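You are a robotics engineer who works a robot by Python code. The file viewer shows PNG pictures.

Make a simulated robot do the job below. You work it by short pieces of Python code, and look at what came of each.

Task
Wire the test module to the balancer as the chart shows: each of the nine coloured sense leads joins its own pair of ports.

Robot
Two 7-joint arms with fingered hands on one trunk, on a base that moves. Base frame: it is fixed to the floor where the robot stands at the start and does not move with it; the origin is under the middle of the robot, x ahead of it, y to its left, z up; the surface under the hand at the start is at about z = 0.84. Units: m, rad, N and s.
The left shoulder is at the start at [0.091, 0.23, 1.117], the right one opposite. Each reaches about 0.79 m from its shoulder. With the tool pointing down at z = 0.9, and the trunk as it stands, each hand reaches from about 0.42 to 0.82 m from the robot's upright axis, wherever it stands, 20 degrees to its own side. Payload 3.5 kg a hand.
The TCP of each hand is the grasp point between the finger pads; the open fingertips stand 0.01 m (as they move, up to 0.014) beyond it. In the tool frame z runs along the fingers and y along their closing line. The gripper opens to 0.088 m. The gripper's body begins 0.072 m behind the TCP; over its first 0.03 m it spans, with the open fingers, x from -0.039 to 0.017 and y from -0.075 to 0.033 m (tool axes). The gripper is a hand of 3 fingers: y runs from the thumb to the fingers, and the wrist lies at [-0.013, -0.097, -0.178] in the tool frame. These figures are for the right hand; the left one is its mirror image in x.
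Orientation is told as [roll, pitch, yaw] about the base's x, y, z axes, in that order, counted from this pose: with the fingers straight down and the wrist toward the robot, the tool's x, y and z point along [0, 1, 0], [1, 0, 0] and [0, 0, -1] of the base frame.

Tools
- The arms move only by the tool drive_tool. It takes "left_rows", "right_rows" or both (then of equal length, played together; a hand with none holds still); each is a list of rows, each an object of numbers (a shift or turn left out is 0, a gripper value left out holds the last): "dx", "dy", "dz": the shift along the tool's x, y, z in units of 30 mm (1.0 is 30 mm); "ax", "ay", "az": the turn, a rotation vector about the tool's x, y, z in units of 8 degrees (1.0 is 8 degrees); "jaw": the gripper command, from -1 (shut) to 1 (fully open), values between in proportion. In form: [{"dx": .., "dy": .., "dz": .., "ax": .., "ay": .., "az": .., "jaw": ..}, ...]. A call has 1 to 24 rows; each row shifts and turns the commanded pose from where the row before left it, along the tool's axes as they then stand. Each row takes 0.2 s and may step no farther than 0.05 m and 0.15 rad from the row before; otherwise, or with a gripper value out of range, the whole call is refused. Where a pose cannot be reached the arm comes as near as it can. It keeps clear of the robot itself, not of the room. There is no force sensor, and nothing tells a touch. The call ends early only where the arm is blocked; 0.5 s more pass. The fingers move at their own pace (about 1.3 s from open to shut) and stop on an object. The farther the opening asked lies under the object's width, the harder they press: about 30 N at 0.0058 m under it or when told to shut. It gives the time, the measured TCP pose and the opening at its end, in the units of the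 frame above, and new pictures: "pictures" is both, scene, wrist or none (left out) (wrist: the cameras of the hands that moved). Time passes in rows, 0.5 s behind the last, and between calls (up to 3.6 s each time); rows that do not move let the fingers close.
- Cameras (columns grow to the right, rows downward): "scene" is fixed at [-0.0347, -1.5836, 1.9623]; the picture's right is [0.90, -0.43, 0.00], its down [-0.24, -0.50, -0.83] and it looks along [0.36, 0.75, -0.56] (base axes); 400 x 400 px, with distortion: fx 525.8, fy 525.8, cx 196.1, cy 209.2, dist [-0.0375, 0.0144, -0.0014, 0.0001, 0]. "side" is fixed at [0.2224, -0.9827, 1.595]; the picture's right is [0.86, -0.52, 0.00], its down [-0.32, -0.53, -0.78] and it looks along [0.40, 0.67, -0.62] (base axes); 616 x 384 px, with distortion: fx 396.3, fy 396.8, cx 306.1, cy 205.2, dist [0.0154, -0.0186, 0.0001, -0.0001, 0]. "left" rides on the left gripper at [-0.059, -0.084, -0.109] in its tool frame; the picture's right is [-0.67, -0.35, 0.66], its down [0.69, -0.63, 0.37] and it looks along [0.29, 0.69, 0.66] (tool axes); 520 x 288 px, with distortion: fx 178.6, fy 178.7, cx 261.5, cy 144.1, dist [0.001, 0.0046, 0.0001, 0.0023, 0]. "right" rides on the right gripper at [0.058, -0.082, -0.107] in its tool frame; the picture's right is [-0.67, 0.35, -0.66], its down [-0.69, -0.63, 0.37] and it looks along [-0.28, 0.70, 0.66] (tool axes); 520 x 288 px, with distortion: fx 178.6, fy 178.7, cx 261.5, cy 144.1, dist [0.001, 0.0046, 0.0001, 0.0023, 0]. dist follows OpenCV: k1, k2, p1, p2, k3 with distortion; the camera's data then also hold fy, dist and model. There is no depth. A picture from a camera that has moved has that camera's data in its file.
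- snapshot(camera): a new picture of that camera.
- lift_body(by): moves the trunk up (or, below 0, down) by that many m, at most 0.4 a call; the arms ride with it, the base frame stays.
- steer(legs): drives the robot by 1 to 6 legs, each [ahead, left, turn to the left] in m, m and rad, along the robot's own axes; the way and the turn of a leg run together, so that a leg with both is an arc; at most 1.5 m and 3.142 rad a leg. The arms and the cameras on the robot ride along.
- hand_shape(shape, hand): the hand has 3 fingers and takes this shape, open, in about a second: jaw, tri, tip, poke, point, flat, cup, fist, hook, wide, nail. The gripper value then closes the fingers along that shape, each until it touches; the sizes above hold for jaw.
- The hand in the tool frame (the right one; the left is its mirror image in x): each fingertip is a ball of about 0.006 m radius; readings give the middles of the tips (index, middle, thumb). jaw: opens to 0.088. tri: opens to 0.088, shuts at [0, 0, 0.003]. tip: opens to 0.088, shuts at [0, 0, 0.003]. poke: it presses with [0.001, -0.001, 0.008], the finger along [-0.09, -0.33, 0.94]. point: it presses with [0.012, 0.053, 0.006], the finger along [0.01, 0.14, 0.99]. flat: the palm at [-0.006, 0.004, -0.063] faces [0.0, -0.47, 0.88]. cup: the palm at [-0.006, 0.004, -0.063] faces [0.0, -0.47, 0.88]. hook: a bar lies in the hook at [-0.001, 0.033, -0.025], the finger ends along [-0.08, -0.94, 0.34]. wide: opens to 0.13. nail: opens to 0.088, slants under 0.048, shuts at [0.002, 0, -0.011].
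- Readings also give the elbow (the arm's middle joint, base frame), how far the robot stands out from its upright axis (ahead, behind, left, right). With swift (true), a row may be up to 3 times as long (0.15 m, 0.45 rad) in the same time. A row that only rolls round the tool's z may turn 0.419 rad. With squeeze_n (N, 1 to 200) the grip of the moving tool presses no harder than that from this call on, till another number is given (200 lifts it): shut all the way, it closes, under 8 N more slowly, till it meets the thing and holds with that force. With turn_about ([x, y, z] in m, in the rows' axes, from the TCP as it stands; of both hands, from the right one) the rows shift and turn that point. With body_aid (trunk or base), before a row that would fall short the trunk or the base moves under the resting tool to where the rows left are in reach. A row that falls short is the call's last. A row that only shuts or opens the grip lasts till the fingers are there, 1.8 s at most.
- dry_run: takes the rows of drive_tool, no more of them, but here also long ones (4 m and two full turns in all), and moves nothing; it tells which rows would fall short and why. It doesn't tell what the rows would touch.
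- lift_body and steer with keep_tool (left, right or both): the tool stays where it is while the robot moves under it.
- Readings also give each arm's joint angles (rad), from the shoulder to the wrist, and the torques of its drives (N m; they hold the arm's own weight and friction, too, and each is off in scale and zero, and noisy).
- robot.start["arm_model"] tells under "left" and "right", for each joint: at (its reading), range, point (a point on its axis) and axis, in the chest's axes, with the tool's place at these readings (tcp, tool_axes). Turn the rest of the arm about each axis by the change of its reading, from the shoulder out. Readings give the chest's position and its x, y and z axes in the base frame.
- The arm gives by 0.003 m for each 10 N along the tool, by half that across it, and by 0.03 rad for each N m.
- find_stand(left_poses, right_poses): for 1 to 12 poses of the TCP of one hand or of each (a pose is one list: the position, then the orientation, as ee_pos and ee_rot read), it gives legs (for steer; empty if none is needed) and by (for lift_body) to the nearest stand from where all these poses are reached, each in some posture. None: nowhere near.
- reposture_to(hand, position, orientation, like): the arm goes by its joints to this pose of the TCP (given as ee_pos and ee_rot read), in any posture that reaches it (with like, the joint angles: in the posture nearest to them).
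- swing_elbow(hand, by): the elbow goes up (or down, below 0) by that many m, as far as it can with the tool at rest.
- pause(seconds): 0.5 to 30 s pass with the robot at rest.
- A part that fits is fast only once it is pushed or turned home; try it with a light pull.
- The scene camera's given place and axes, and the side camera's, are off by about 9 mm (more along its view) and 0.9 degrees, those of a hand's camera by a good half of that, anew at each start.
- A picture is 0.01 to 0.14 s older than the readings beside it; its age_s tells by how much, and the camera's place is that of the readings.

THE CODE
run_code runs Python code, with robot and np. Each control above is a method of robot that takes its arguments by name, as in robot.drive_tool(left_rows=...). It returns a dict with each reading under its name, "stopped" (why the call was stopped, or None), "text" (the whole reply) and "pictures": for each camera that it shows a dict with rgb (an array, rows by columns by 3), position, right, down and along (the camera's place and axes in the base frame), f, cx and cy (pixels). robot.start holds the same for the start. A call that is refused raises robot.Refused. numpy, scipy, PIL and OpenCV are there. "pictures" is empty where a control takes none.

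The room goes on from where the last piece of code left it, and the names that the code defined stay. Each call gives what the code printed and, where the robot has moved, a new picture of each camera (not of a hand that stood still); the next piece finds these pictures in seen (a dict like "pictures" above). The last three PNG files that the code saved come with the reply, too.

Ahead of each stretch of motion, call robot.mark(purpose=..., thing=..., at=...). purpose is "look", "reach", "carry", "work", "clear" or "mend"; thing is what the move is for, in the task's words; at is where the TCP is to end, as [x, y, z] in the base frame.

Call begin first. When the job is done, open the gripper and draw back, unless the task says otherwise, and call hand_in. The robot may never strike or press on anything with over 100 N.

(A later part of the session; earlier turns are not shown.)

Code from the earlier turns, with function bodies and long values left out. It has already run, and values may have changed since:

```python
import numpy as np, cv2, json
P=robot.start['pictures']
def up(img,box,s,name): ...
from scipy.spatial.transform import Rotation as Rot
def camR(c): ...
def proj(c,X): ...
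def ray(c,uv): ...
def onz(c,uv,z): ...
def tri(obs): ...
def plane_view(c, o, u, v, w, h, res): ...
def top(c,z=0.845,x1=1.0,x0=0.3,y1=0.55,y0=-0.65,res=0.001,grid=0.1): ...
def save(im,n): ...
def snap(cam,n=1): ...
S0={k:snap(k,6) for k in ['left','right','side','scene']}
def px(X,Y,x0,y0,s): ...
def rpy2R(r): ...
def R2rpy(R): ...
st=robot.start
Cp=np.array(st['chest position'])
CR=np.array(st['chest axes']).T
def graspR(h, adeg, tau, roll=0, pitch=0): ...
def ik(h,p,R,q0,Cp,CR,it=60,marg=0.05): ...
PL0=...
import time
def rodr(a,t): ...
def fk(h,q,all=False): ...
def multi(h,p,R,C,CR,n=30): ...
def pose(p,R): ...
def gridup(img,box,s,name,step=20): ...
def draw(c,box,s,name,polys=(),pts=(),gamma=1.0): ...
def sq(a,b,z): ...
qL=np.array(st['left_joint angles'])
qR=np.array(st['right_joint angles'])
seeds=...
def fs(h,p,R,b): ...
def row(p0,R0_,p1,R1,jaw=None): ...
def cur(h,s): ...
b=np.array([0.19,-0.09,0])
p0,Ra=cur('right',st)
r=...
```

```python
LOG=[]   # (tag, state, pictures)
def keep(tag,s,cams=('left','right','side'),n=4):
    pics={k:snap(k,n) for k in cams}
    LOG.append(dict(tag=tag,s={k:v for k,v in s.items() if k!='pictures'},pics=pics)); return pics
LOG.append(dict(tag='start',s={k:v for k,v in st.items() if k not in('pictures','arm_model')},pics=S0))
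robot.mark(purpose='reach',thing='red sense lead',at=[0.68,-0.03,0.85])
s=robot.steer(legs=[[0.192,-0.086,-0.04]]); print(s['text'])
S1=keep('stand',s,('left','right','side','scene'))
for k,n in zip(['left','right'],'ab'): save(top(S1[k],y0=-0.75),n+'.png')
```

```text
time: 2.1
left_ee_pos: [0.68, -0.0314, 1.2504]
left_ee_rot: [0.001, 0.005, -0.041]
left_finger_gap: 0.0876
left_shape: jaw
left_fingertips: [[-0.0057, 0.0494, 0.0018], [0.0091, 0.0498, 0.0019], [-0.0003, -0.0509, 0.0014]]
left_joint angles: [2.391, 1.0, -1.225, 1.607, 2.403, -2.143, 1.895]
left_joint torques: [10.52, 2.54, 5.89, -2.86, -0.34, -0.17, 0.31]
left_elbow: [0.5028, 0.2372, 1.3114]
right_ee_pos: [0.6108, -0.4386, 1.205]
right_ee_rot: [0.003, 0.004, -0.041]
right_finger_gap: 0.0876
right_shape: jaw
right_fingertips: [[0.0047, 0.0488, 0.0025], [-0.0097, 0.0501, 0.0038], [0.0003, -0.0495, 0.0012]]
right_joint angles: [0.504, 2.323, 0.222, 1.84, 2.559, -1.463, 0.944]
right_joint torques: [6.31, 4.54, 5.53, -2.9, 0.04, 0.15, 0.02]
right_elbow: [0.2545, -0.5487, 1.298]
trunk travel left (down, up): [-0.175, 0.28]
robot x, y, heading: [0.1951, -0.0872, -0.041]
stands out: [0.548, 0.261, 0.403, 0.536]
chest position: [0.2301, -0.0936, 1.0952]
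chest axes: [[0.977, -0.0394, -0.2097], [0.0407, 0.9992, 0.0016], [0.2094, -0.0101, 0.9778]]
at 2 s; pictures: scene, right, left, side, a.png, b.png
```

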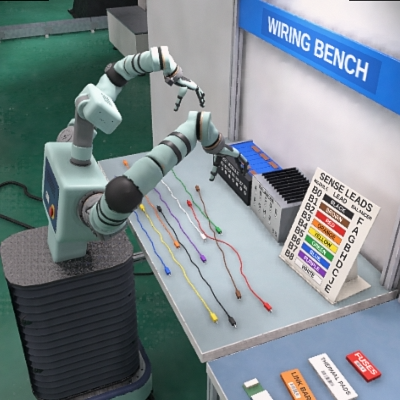

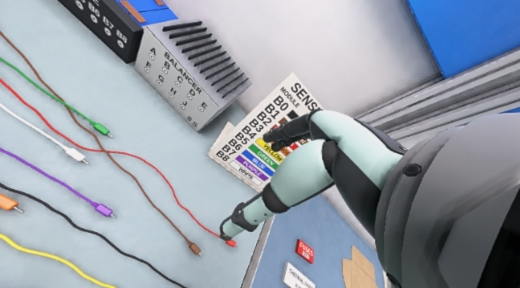

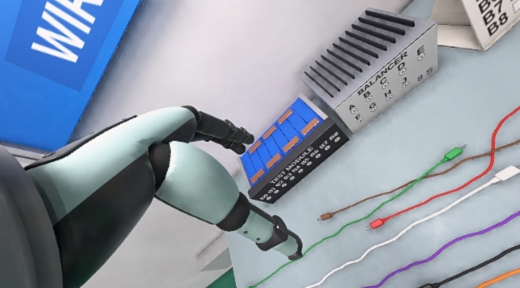

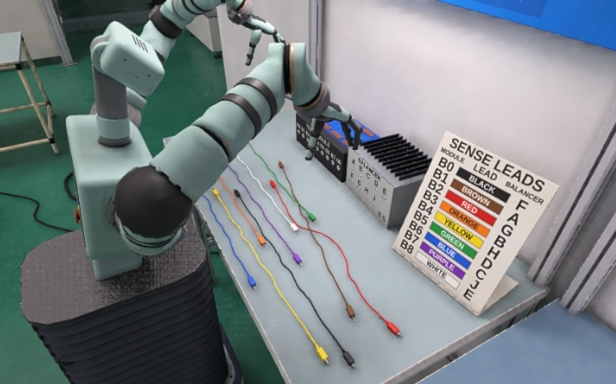

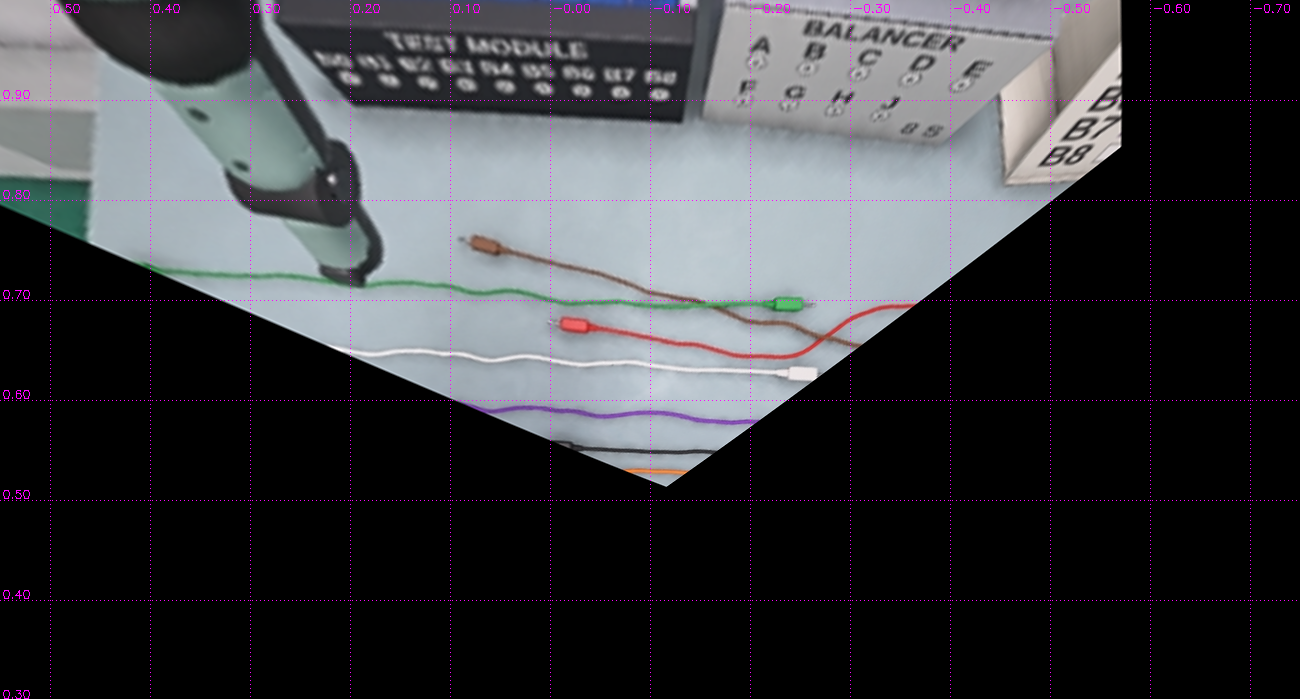

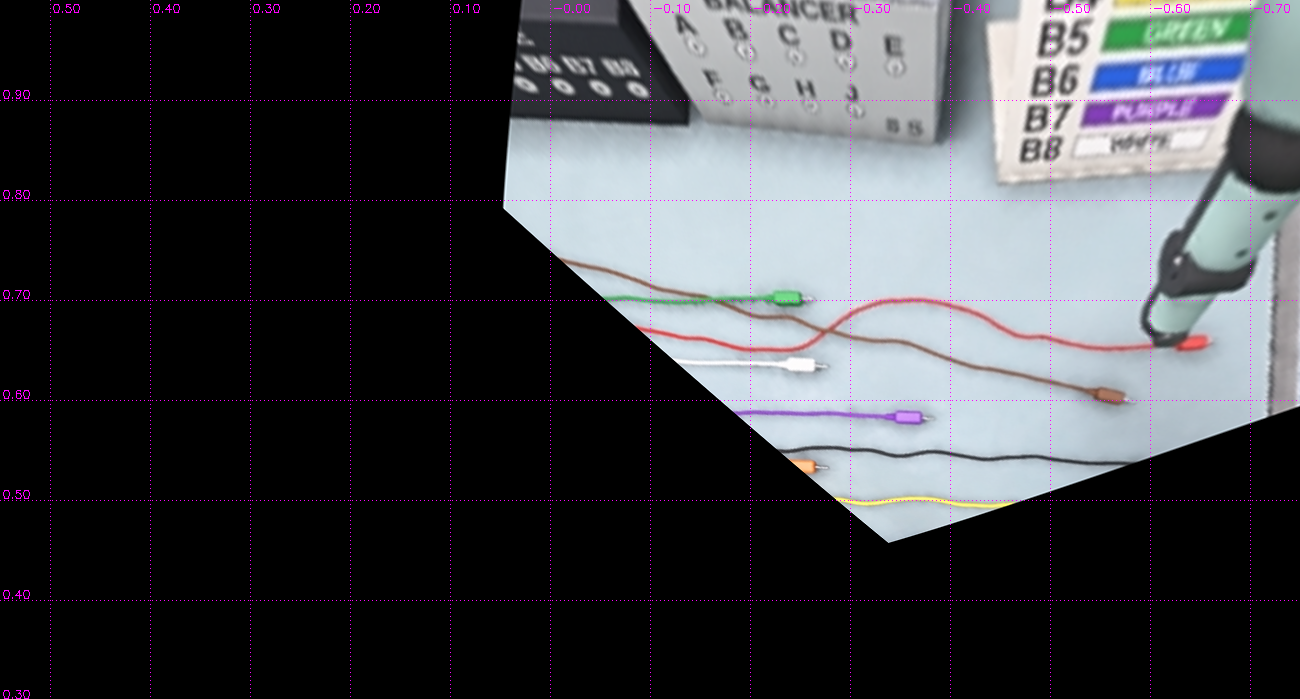

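```python
for L in LOG:
    for h in ['left','right']:
        p,R=cur(h,L['s']);c=L['pics'][h]
        print(h,R.T@(c['position']-p),(camR(c)@R).ravel())
up(S1['right']['rgb'],(60,110,140,180),12,'a.png')
up(S1['left']['rgb'],(400,110,520,200),9,'b.png')
from scipy.interpolate import CubicSpline, PchipInterpolator
from scipy.spatial.transform import Slerp, RotationSpline
def smooth(u): return u*u*(3-2*u)
def curve(ways,smoothing=True):
    # ways: list of (p,R,jaw); returns dense samples, rounded corners
    Ps=np.array([w[0] for w in ways],float);Rs=Rot.from_matrix(np.array([w[1] for w in ways]));J=np.array([w[2] for w in ways],float)
    seg=[max(np.linalg.norm(Ps[i+1]-Ps[i])/0.04,(Rs[i].inv()*Rs[i+1]).magnitude()/0.13,0.3) for i in range(len(ways)-1)]
    T=np.r_[0,np.cumsum(seg)];t=np.linspace(0,T[-1],400)
    if len(ways)>2 and smoothing:
        p=PchipInterpolator(T,Ps)(t)
        rv=(Rs*Rs[0].inv()).as_rotvec(); R=Rot.from_rotvec(PchipInterpolator(T,rv)(t))*Rs[0]
    else:
        p=np.array([np.interp(t,T,Ps[:,i]) for i in range(3)]).T;R=Slerp(T,Rs)(t)
    j=np.interp(t,T,J)
    ds=np.maximum(np.linalg.norm(np.diff(p,axis=0),axis=1)/0.04,(R[:-1].inv()*R[1:]).magnitude()/0.13)+1e-6
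    return p,R,j,np.r_[0,np.cumsum(ds)]
def ease(n,ramp=0.25):
    u=np.linspace(0,1,2001);v=np.minimum(1,np.minimum(u,1-u)/ramp+0.12);S=np.r_[0,np.cumsum((v[1:]+v[:-1])/2)];S/=S[-1]
    return np.interp(np.arange(n+1)/n,u,S)
def plan(W,n=None,speed=1.0):
    C={h:curve(w) for h,w in W.items()}
    if n is None: n=max(2,int(np.ceil(max(c[3][-1] for c in C.values())*1.25/speed)))
    out={};poses={}
    for h,(p,R,j,S) in C.items():
        ss=ease(n)*S[-1];idx=np.interp(ss,S,np.arange(len(S)))
        pp=np.array([np.interp(idx,np.arange(len(S)),p[:,i]) for i in range(3)]).T
        RR=Slerp(np.arange(len(S)),R)(np.clip(idx,0,len(S)-1)).as_matrix();jj=np.interp(idx,np.arange(len(S)),j)
        out[h+'_rows']=[row(pp[i],RR[i],pp[i+1],RR[i+1],np.clip(jj[i+1],-1,1)) for i in range(n)];poses[h]=(pp,RR)
    return out,poses
def jaw(g): return 2*g/0.088-1
W={'left':[(*cur('left',s),1),(np.array([0.675,-0.03,0.915]),graspR('left',81,15),jaw(0.03))],
   'right':[(*cur('right',s),1),(np.array([0.654,-0.642,0.915]),graspR('right',-85,20),jaw(0.03))]}
rows,ps=plan(W);print(len(rows['left_rows']));print(robot.dry_run(**rows)['text'])
```

```text
left [-0.0609 -0.0843 -0.1097] [-0.6698 -0.3495  0.6551  0.6858 -0.6295  0.3655  0.2847  0.6941  0.6613]
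right [ 0.0564 -0.083  -0.1085] [-0.6696  0.3473 -0.6564 -0.6855 -0.6292  0.3663 -0.2858  0.6954  0.6594]
left [-0.0596 -0.0847 -0.1102] [-0.6706 -0.3476  0.6554  0.6849 -0.6294  0.3671  0.2849  0.695   0.6601]
right [ 0.0592 -0.0815 -0.1077] [-0.6682  0.3514 -0.6558 -0.6876 -0.6283  0.3641 -0.2842  0.6941  0.6614]
12
every row is in reach
left fingertips at the last pose, as now bent (base frame): [[0.719, -0.04, 0.915], [0.723, -0.026, 0.917], [0.622, -0.02, 0.917]]
right fingertips at the last pose, as now bent (base frame): [[0.701, -0.631, 0.914], [0.703, -0.644, 0.918], [0.602, -0.644, 0.917]]
at 2 s; pictures: scene, side, a.png, b.png
```

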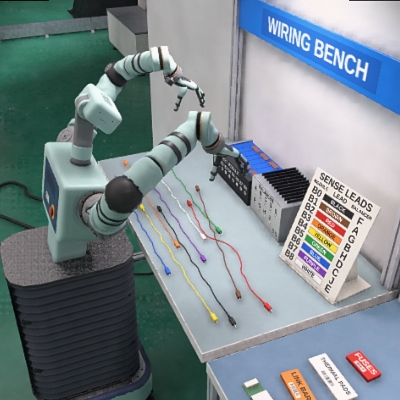

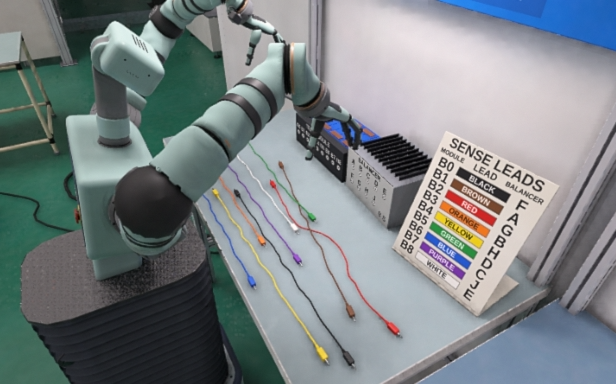

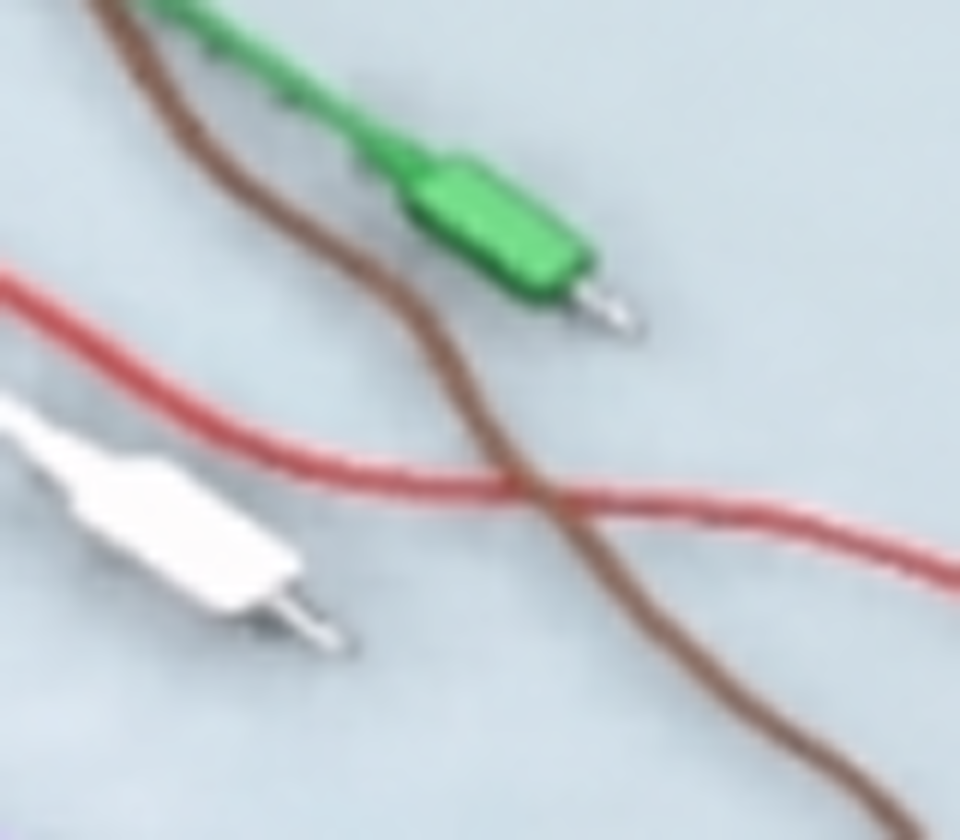

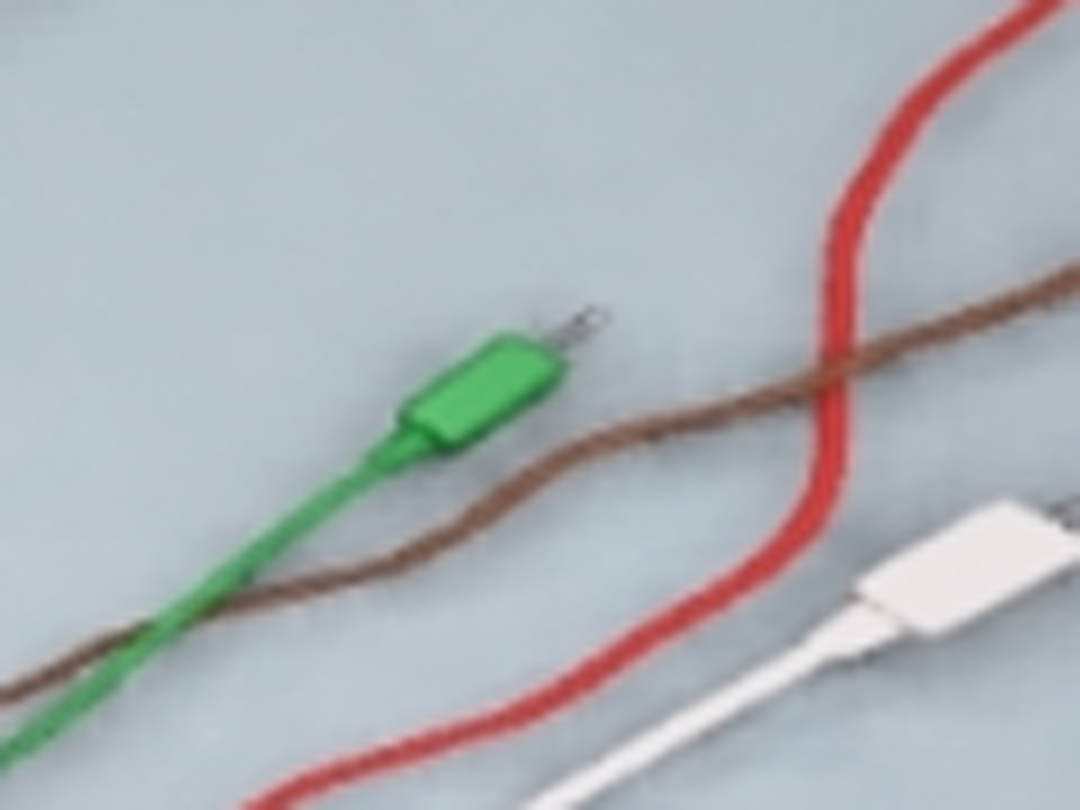

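```python
CMD={}
def go(W,n=None,speed=1.0,pre=None,post=None,verbose=True,**kw):
    global s
    rows,ps=plan(W,n,speed)
    for k in rows:
        rows[k]=(pre.get(k[:-5],[]) if pre else [])+rows[k]+(post.get(k[:-5],[]) if post else [])
    N=len(next(iter(rows.values())))
    for i in range(0,N,24):
        s=robot.drive_tool(**{k:v[i:i+24] for k,v in rows.items()},**kw)
        if s['stopped']: print('STOPPED',s['stopped']);break
    for h,w in W.items():
        CMD[h]=(np.array(w[-1][0],float),w[-1][1],w[-1][2])
    if verbose: report(list(W))
    return s
def report(hs=('left','right')):
    for h in hs:
        p,R=cur(h,s)
        print(h,'pos',p,'err mm',np.round((p-CMD[h][0])*1000,1),'rot err mrad',np.round(Rot.from_matrix(R@CMD[h][1].T).as_rotvec()*1000,1),'gap',s[h+'_finger_gap'])
        print('   tips',s[h+'_fingertips'],'q',s[h+'_joint angles'],'tau',s[h+'_joint torques'])
    print('t',s['time'],'chest',s['chest position'],'stopped',s['stopped'])
robot.mark(purpose='reach',thing='red sense lead',at=[0.675,-0.03,0.85])
go(W);print(s['text'])
S2=keep('hover_red',s)
up(S2['left']['rgb'],(200,90,360,250),7,'a.png');up(S2['right']['rgb'],(160,90,320,250),7,'b.png')
```

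```text
left pos [ 0.6728 -0.0295  0.9162] err mm [-2.2  0.5  1.2] rot err mrad [-1.9 -0.7  0.1] gap 0.0296
   tips [[-0.005, 0.0211, 0.0034], [0.009, 0.02, 0.0033], [0.0, -0.0225, 0.0024]] q [1.806, 0.85, -1.489, 2.159, 1.604, -1.941, 2.173] tau [12.07, 3.98, 7.01, -0.78, -0.36, -0.3, 0.31]
right pos [ 0.6522 -0.6414  0.9188] err mm [-1.8  0.6  3.8] rot err mrad [ 1.9  2.2 -5.3] gap 0.0292
   tips [[0.0053, 0.0214, 0.0033], [-0.0089, 0.0215, 0.0043], [-0.0005, -0.0211, 0.0027]] q [0.712, 1.99, -0.845, 1.904, 1.429, -0.682, 0.56] tau [8.02, 7.11, 7.82, -1.42, -0.05, 0.11, 0.0]
t 5.7 chest [0.2259, -0.094, 1.0977] stopped None
time: 5.7
left_ee_pos: [0.6728, -0.0295, 0.9162]
left_ee_rot: [0.26, -0.001, -0.157]
left_finger_gap: 0.0296
left_shape: jaw
left_fingertips: [[-0.005, 0.0211, 0.0034], [0.009, 0.02, 0.0033], [0.0, -0.0225, 0.0024]]
left_joint angles: [1.806, 0.85, -1.489, 2.159, 1.604, -1.941, 2.173]
left_joint torques: [12.07, 3.98, 7.01, -0.78, -0.36, -0.3, 0.31]
left_elbow: [0.5775, 0.233, 1.1562]
right_ee_pos: [0.6522, -0.6414, 0.9188]
right_ee_rot: [-0.347, 0.002, 0.082]
right_finger_gap: 0.0292
right_shape: jaw
right_fingertips: [[0.0053, 0.0214, 0.0033], [-0.0089, 0.0215, 0.0043], [-0.0005, -0.0211, 0.0027]]
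right_joint angles: [0.712, 1.99, -0.845, 1.904, 1.429, -0.682, 0.56]
right_joint torques: [8.02, 7.11, 7.82, -1.42, -0.05, 0.11, 0.0]
right_elbow: [0.2821, -0.6106, 1.1982]
left joints allow a turn about the tool's z of: [2.443, -1.047]
right joints allow a turn about the tool's z of: [1.571, 0.0]
trunk travel left (down, up): [-0.175, 0.28]
robot x, y, heading: [0.1949, -0.0871, -0.041]
stands out: [0.533, 0.261, 0.403, 0.588]
chest position: [0.2259, -0.094, 1.0977]
chest axes: [[0.9781, -0.0395, -0.2045], [0.0406, 0.9992, 0.0013], [0.2043, -0.0096, 0.9789]]
at 6 s; pictures: scene, right, left, side, a.png, b.png
```

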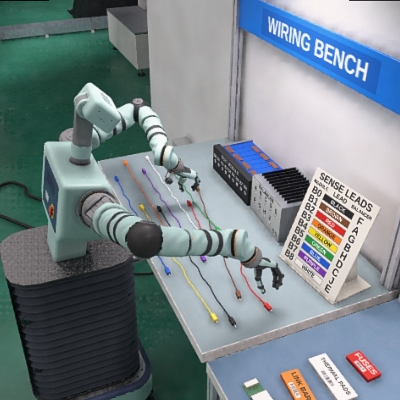

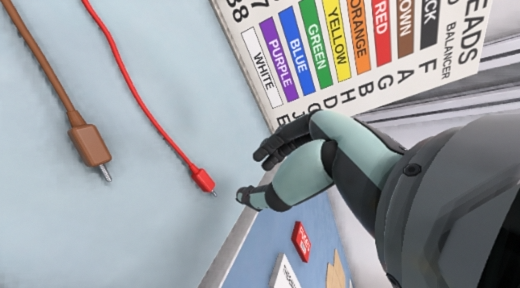

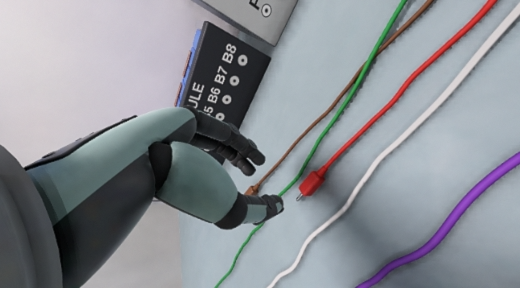

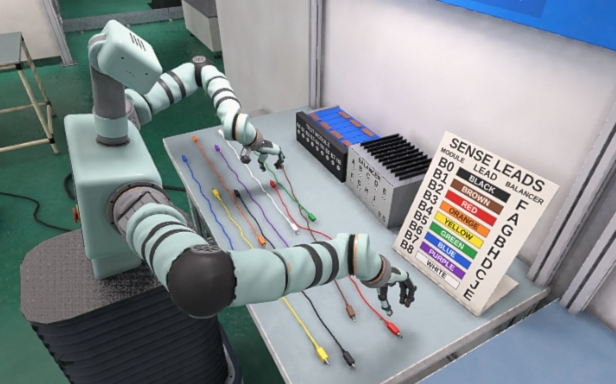

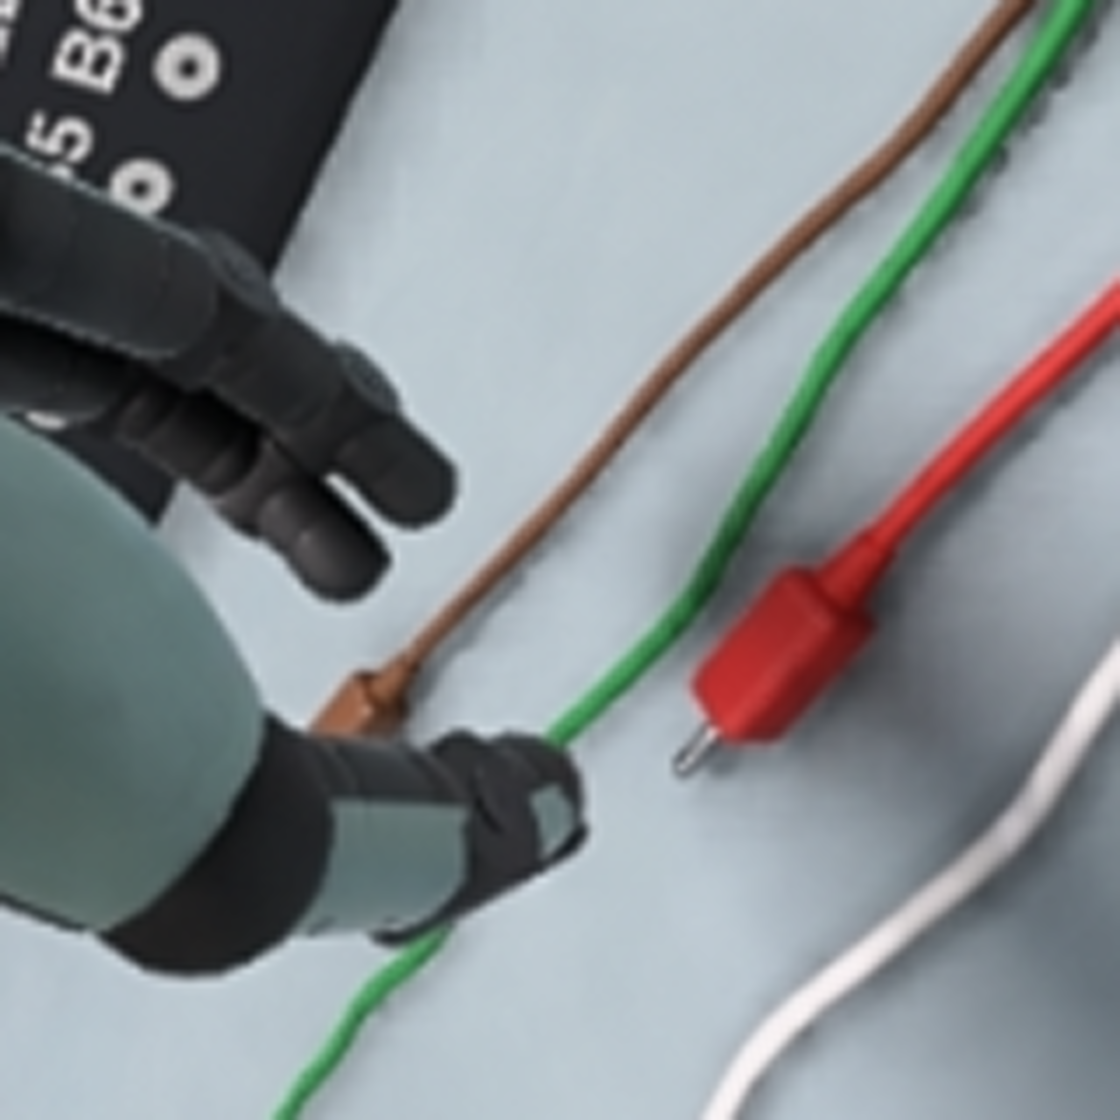

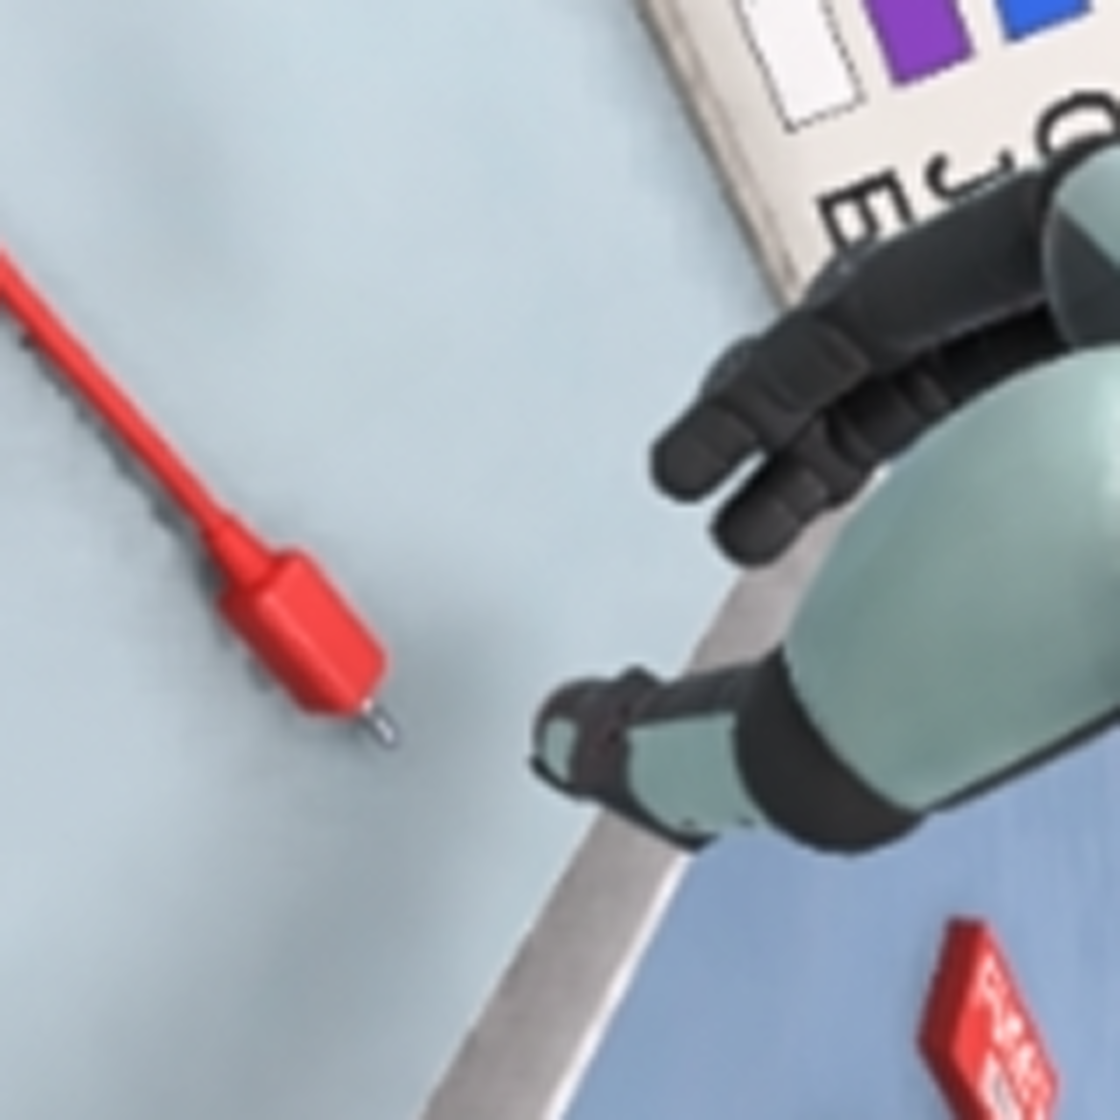

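```python
S2b={k:snap(k,4) for k in ['left','right']}
for h in S2b: print(S2[h]['position'],S2b[h]['position'],camR(S2[h]).ravel()-camR(S2b[h]).ravel(),np.abs(S2b[h]['f32']-S2[h]['f32']).mean())
up(S2b['right']['rgb'],(50,95,130,195),11,'a.png');up(S2b['left']['rgb'],(200,0,300,125),9,'b.png')
```

```text
[ 0.5736 -0.1001  1.0078] [ 0.5736 -0.1001  1.0078] [0. 0. 0. 0. 0. 0. 0. 0. 0.] 6.134481
[ 0.562  -0.5574  1.0001] [ 0.562  -0.5574  1.0001] [0. 0. 0. 0. 0. 0. 0. 0. 0.] 2.7253723
at 6 s; pictures: a.png, b.png
```

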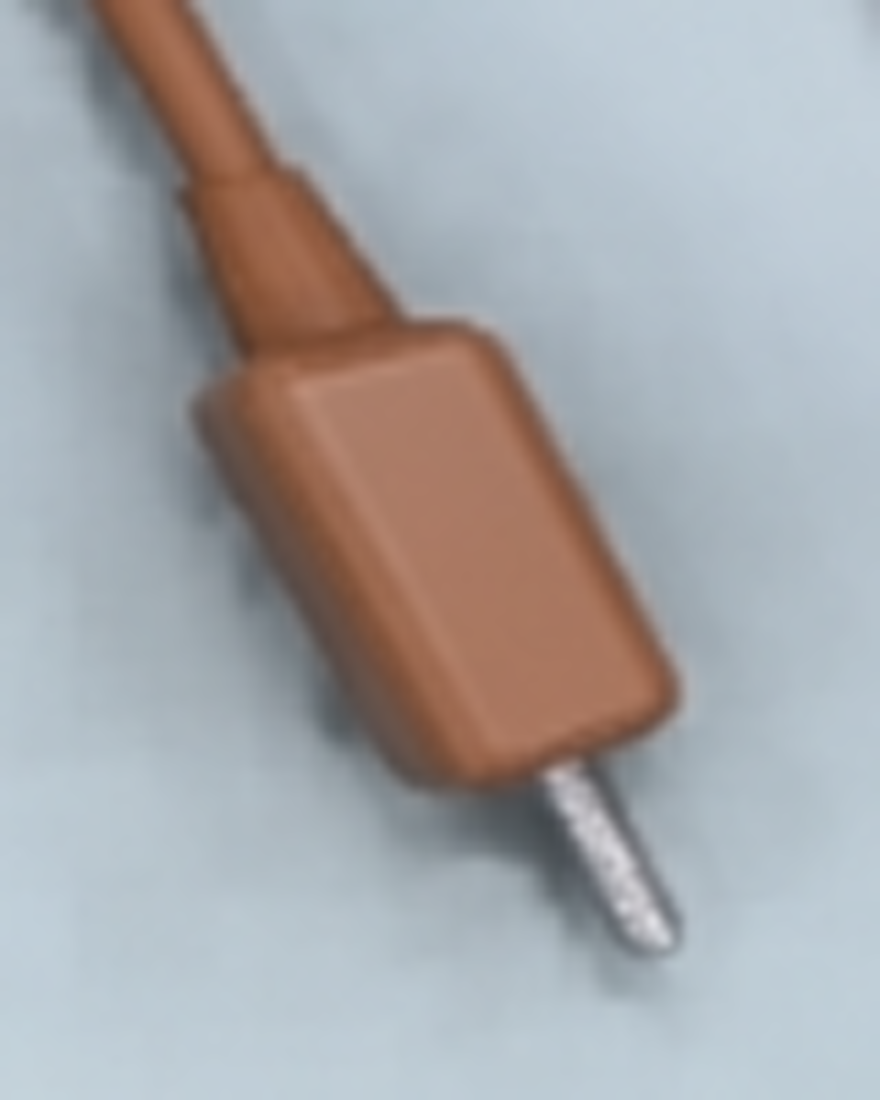

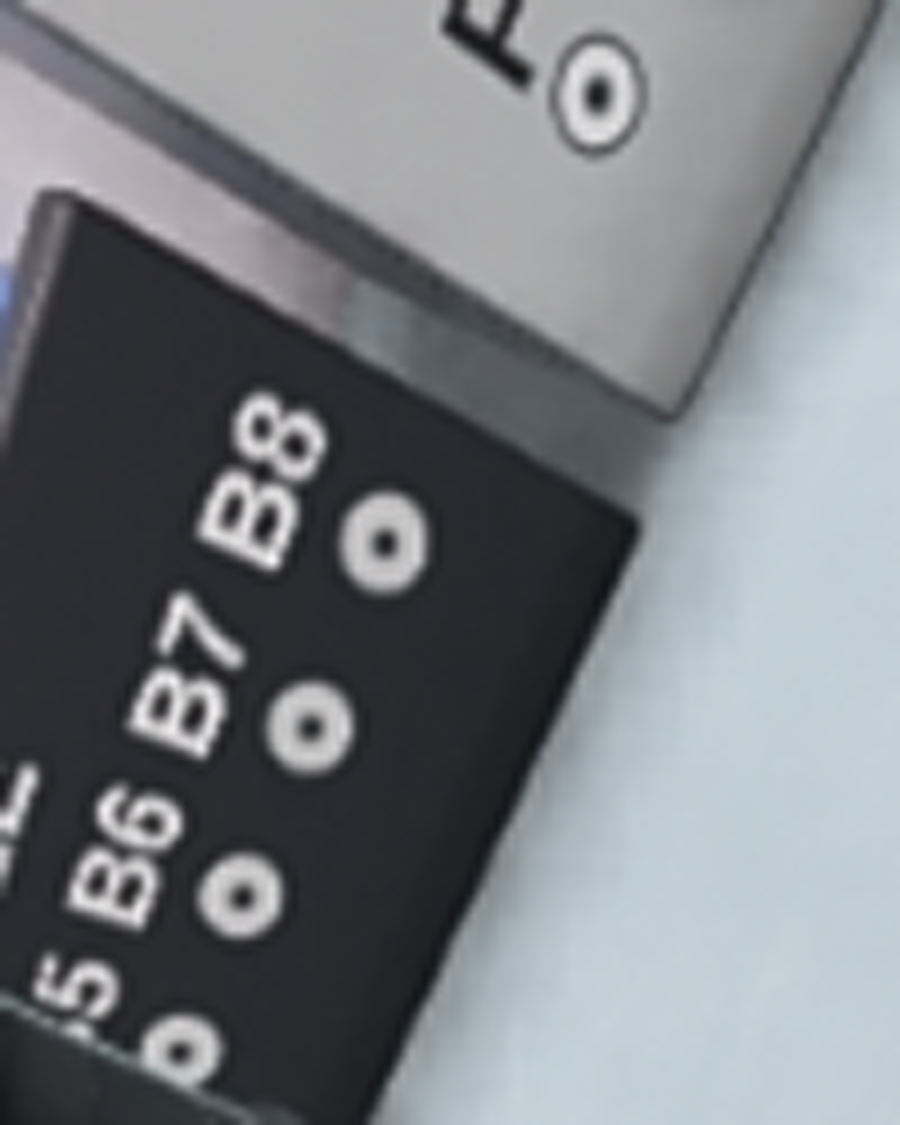

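```python
for h in S2b:
    a=S2[h]['f32'].mean(2);b_=S2b[h]['f32'].mean(2)
    sl=(slice(0,288),slice(330,520)) if h=='left' else (slice(0,288),slice(0,190))
    print(h,cv2.phaseCorrelate(a[sl],b_[sl]),a.mean(),b_.mean())
LOG[-1]['pics'].update(S2b); S2.update(S2b)
from scipy.special import erf
DIM=dict(L=0.028,W=0.015,H=0.011,r=0.002,rp=0.0018,Lp=0.013,Lr=0.011,r0=0.0042,r1=0.003,rc=0.002)
# plug frame: origin at the middle of the body, x along the pin, z up
def sd_body(X,D):
    q=np.abs(X)-np.array([D['L']/2-D['r'],D['W']/2-D['r'],D['H']/2-D['r']])
    return np.linalg.norm(np.maximum(q,0),axis=-1)+np.minimum(q.max(-1),0)-D['r']
def sd_pin(X,D):
    x=np.clip(X[...,0],D['L']/2-0.003,D['L']/2+D['Lp']-D['rp'])
    return np.sqrt((X[...,0]-x)**2+X[...,1]**2+X[...,2]**2)-D['rp']
def sd_rel(X,D):
    t=-X[...,0]-D['L']/2; rr=np.sqrt(X[...,1]**2+X[...,2]**2)
    return np.maximum(rr-(D['r0']+(D['r1']-D['r0'])*t/D['Lr']),np.maximum(t-D['Lr'],-t-0.002))
def sd_cab(X,D):
    x=np.clip(X[...,0],-D['L']/2-D['Lr']-0.02,-D['L']/2-D['Lr']+0.002)
    return np.sqrt((X[...,0]-x)**2+X[...,1]**2+X[...,2]**2)-D['rc']
def trace(sd,o,d,D,cen,half):
    tc=(np.array(cen)-o)@d.T; lo=tc-half; hi=tc+half; g=0.381966
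    a=lo+g*(hi-lo);b=hi-g*(hi-lo);fa=sd(o+a[:,None]*d,D);fb=sd(o+b[:,None]*d,D)
    for i in range(16):
        m=fa<fb
        hi=np.where(m,b,hi);lo=np.where(m,lo,a)
        n=np.where(m,lo+g*(hi-lo),hi-g*(hi-lo));fn=sd(o+n[:,None]*d,D)
        a,b,fa,fb=np.where(m,n,b),np.where(m,a,n),np.where(m,fn,fb),np.where(m,fa,fn)
    tm=(a+b)/2;dm=sd(o+tm[:,None]*d,D)
    lo=tc-half*1.5;hi=tm.copy()
    for i in range(13):
        mid=(lo+hi)/2;m=sd(o+mid[:,None]*d,D)<0;hi=np.where(m,mid,hi);lo=np.where(m,lo,mid)
    te=np.where(dm<0,hi,tm);X=o+te[:,None]*d
    e=np.eye(3)*4e-4;n=np.stack([sd(X+e[i],D)-sd(X-e[i],D) for i in range(3)],-1);n/=np.linalg.norm(n,axis=1)[:,None]+1e-12
    return dm,te,n,tm
class PlugFit:
    def __init__(S,c,p,R,D=None,mask=None,margin=4,sig=0.55,usepin=True):
        S.c=c;S.D=D or DIM;D=S.D;S.sig=sig;S.usepin=usepin
        cs=[[x,y,z] for x in(-D['L']/2,D['L']/2) for y in(-D['W']/2,D['W']/2) for z in(-D['H']/2,D['H']/2)]
        cs+=[[x,y,z] for x in(-D['L']/2-D['Lr']+0.004,D['L']/2+D['Lp']*usepin) for y in(-.002,.002) for z in(-.002,.002)]
        uv=proj(c,np.array(cs)@R.T+p);Hh,Ww=c['rgb'].shape[:2]
        m=np.zeros((Hh,Ww),np.uint8);cv2.fillConvexPoly(m,cv2.convexHull(np.round(uv).astype(np.int32)),1)
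        m=cv2.dilate(m,cv2.getStructuringElement(cv2.MORPH_ELLIPSE,(2*margin+1,)*2))
        if mask is not None: m=m*(~mask)
        S.m=m;S.v,S.u=np.nonzero(m);S.uv=np.c_[S.u,S.v].astype(float)
        S.d=ray(c,S.uv);S.I=(c['f32'] if 'f32' in c else c['rgb'].astype(float))[S.v,S.u].astype(float)
        S.ang=np.sqrt(np.linalg.norm(ray(c,S.uv+[1,0])-S.d,axis=1)*np.linalg.norm(ray(c,S.uv+[0,1])-S.d,axis=1))
        q=(S.uv-S.uv.mean(0))/(S.uv.std(0).max()*2);S.poly=np.c_[np.ones(len(q)),q,q**2,q[:,0]*q[:,1]]
        S.w=np.ones(len(q))
    def basis(S,p,R,D=None):
        D=D or S.D;o=R.T@(S.c['position']-p);d=S.d@R
        parts=[(sd_body,[0,0,0],0.02),(sd_rel,[-D['L']/2-D['Lr']/2,0,0],0.012),(sd_pin,[D['L']/2+D['Lp']/2,0,0],0.012),(sd_cab,[-D['L']/2-D['Lr']-0.008,0,0],0.016)]
        cov=[];N=[];dms=[]
        for f,cen,half in parts:
            dm,te,n,tm=trace(f,o,d,D,cen,half);cov.append(0.5*(1-erf(dm/(tm*S.ang*S.sig*1.414))));N.append(n);dms.append(dm)
        back=o[0]<-D['L']/2
        if back: order=[3,1,0,2]
        elif o[0]>D['L']/2: order=[2,0,1,3]
        else: order=[0,1,3,2]
        rem=np.ones(len(d));vis=[None]*4
        for i in order: vis[i]=cov[i]*rem;rem=rem*(1-cov[i])
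        n=N[0];B=[vis[0][:,None]*np.c_[np.ones(len(n)),n,n**2,np.abs(n[:,2])**8]]
        v=vis[1]+vis[3];n=(N[1]*vis[1][:,None]+N[3]*vis[3][:,None])/(v[:,None]+1e-6);B.append(v[:,None]*np.c_[np.ones(len(n)),n[:,1:]])
        n=N[2];B.append(vis[2][:,None]*np.c_[np.ones(len(n)),n[:,1:],n[:,1]**2,n[:,1]*n[:,2]])
        B.append(rem[:,None]*S.poly)
        if S.shadow:
            # contact shadow, from the spot where the ray meets the table
            t=(-D['H']/2-o[2])/d[:,2];X=o+t[:,None]*d;X[:,2]=0
            ds=np.maximum(sd_body(X,D),0);B.append(rem[:,None]*np.c_[np.exp(-ds/0.003),np.exp(-np.maximum(sd_pin(X,D),0)/0.003)])
        return np.hstack(B)
    shadow=True
    def res(S,p,R,D=None,full=False):
        B=S.basis(p,R,D);Bw=B*S.w[:,None]
        co=np.linalg.solve(Bw.T@Bw+2e-2*np.eye(B.shape[1]),Bw.T@(S.I*S.w[:,None]));r=S.I-B@co
        if full: return r
        y=r.mean(1,keepdims=True)
        return (np.c_[y,(r-y)*1.5]*S.w[:,None]).ravel()
    def reweight(S,p,R,D=None,k=14):
        r=np.linalg.norm(S.res(p,R,D,True),axis=1);S.w=1/np.sqrt(1+(r/k)**2)
    def show(S,p,R,D=None,sc=8,pad=6):
        D=D or S.D;c=S.c;x0,x1,y0,y1=max(S.u.min()-pad,0),min(S.u.max()+pad,c['rgb'].shape[1]),max(S.v.min()-pad,0),min(S.v.max()+pad,c['rgb'].shape[0])
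        im=cv2.resize(c['rgb'][y0:y1,x0:x1],None,fx=sc,fy=sc,interpolation=cv2.INTER_CUBIC).copy()
        gx,gy=np.meshgrid(np.arange(0,im.shape[1],2),np.arange(0,im.shape[0],2));uv=np.c_[(gx.ravel()+.5)/sc-.5+x0,(gy.ravel()+.5)/sc-.5+y0]
        d=ray(c,uv)@R;o=R.T@(c['position']-p);out=im.copy()
        for f,cen,half in [(sd_body,[0,0,0],0.02),(sd_rel,[-D['L']/2-D['Lr']/2,0,0],0.012),(sd_pin,[D['L']/2+D['Lp']/2,0,0],0.012)]:
            dm=trace(f,o,d,D,cen,half)[0].reshape(gx.shape);dm=cv2.resize(dm,None,fx=2,fy=2)[:im.shape[0],:im.shape[1]]
            cs,_=cv2.findContours((dm<0).astype(np.uint8),cv2.RETR_EXTERNAL,cv2.CHAIN_APPROX_NONE)
            for cc in cs:
                for u in cc[::3,0]: out[u[1],u[0]]=(0,255,255) if True else 0
        return out
def Rz(a): return Rot.from_euler('z',a,degrees=True).as_matrix()
def gn(f,x0,steps,it=8,cb=None,verbose=False):
    x=np.array(x0,float);steps=np.array(steps,float);lam=1e-3
    for k in range(it):
        if cb: cb(x,k)
        r=f(x);J=np.array([(f(x+np.eye(len(x))[i]*steps[i])-r) for i in range(len(x))]).T
        A=J.T@J;g=J.T@r
        ok=False
        for tr in range(5):
            dx=-np.linalg.solve(A+lam*np.diag(np.diag(A))+1e-9*np.eye(len(x)),g)
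            best=None
            for m in (1,2):
                r2=f(x+m*dx*steps);cst=r2@r2
                if cst<r@r and (best is None or cst<best[0]):best=(cst,m)
            if best: x=x+best[1]*dx*steps;lam/=3;ok=True;break
            lam=lam*10+0.01
        if verbose:print(k,r@r,x)
        if (not ok or np.abs(dx).max()<0.1) and k>2:break
    return x,A/np.outer(steps,steps),r
c=S2['right'];p=onz(c,px(450,560,50,95,11),0.846);a0=onz(c,px(660,940,50,95,11),0.846)-p;a0=np.degrees(np.arctan2(a0[1],a0[0]));print(p,a0)
F=PlugFit(c,p,Rz(a0),margin=6)
keys=['L','W','H','r','rp','Lp','Lr','r0','r1']
def un(x):
    D=dict(DIM);D.update(zip(keys,x[3:]));return np.array([x[0],x[1],0.84+D['H']/2]),Rz(x[2]),D
t0=time.time()
x,A,r=gn(lambda x:F.res(*un(x)),[p[0],p[1],a0]+[DIM[k] for k in keys],[1e-4,1e-4,0.3]+[1e-4]*9,it=15,cb=lambda x,k:F.reweight(*un(x),k=30))
print(x[:3],dict(zip(keys,np.round(x[3:]*1000,2))),r.std(),time.time()-t0)
save(F.show(*un(x),sc=12),'a.png')
```

```text
left ((-0.008035065941200514, 0.0007285584345027019), 0.9989251372990785) 155.78456 161.91872
right ((0.011204367299953333, 0.01082613020247436), 0.9870352487735174) 167.1167 164.39618
[ 0.6036 -0.5666  0.846 ] -103.7890451297019
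[   0.6038   -0.5665 -103.978 ] {'L': np.float64(27.37), 'W': np.float64(13.52), 'H': np.float64(10.13), 'r': np.float64(3.84), 'rp': np.float64(1.26), 'Lp': np.float64(12.18), 'Lr': np.float64(9.39), 'r0': np.float64(3.79), 'r1': np.float64(2.65)} 3.5308200746941103 13.718438625335693
at 6 s; pictures: a.png
```

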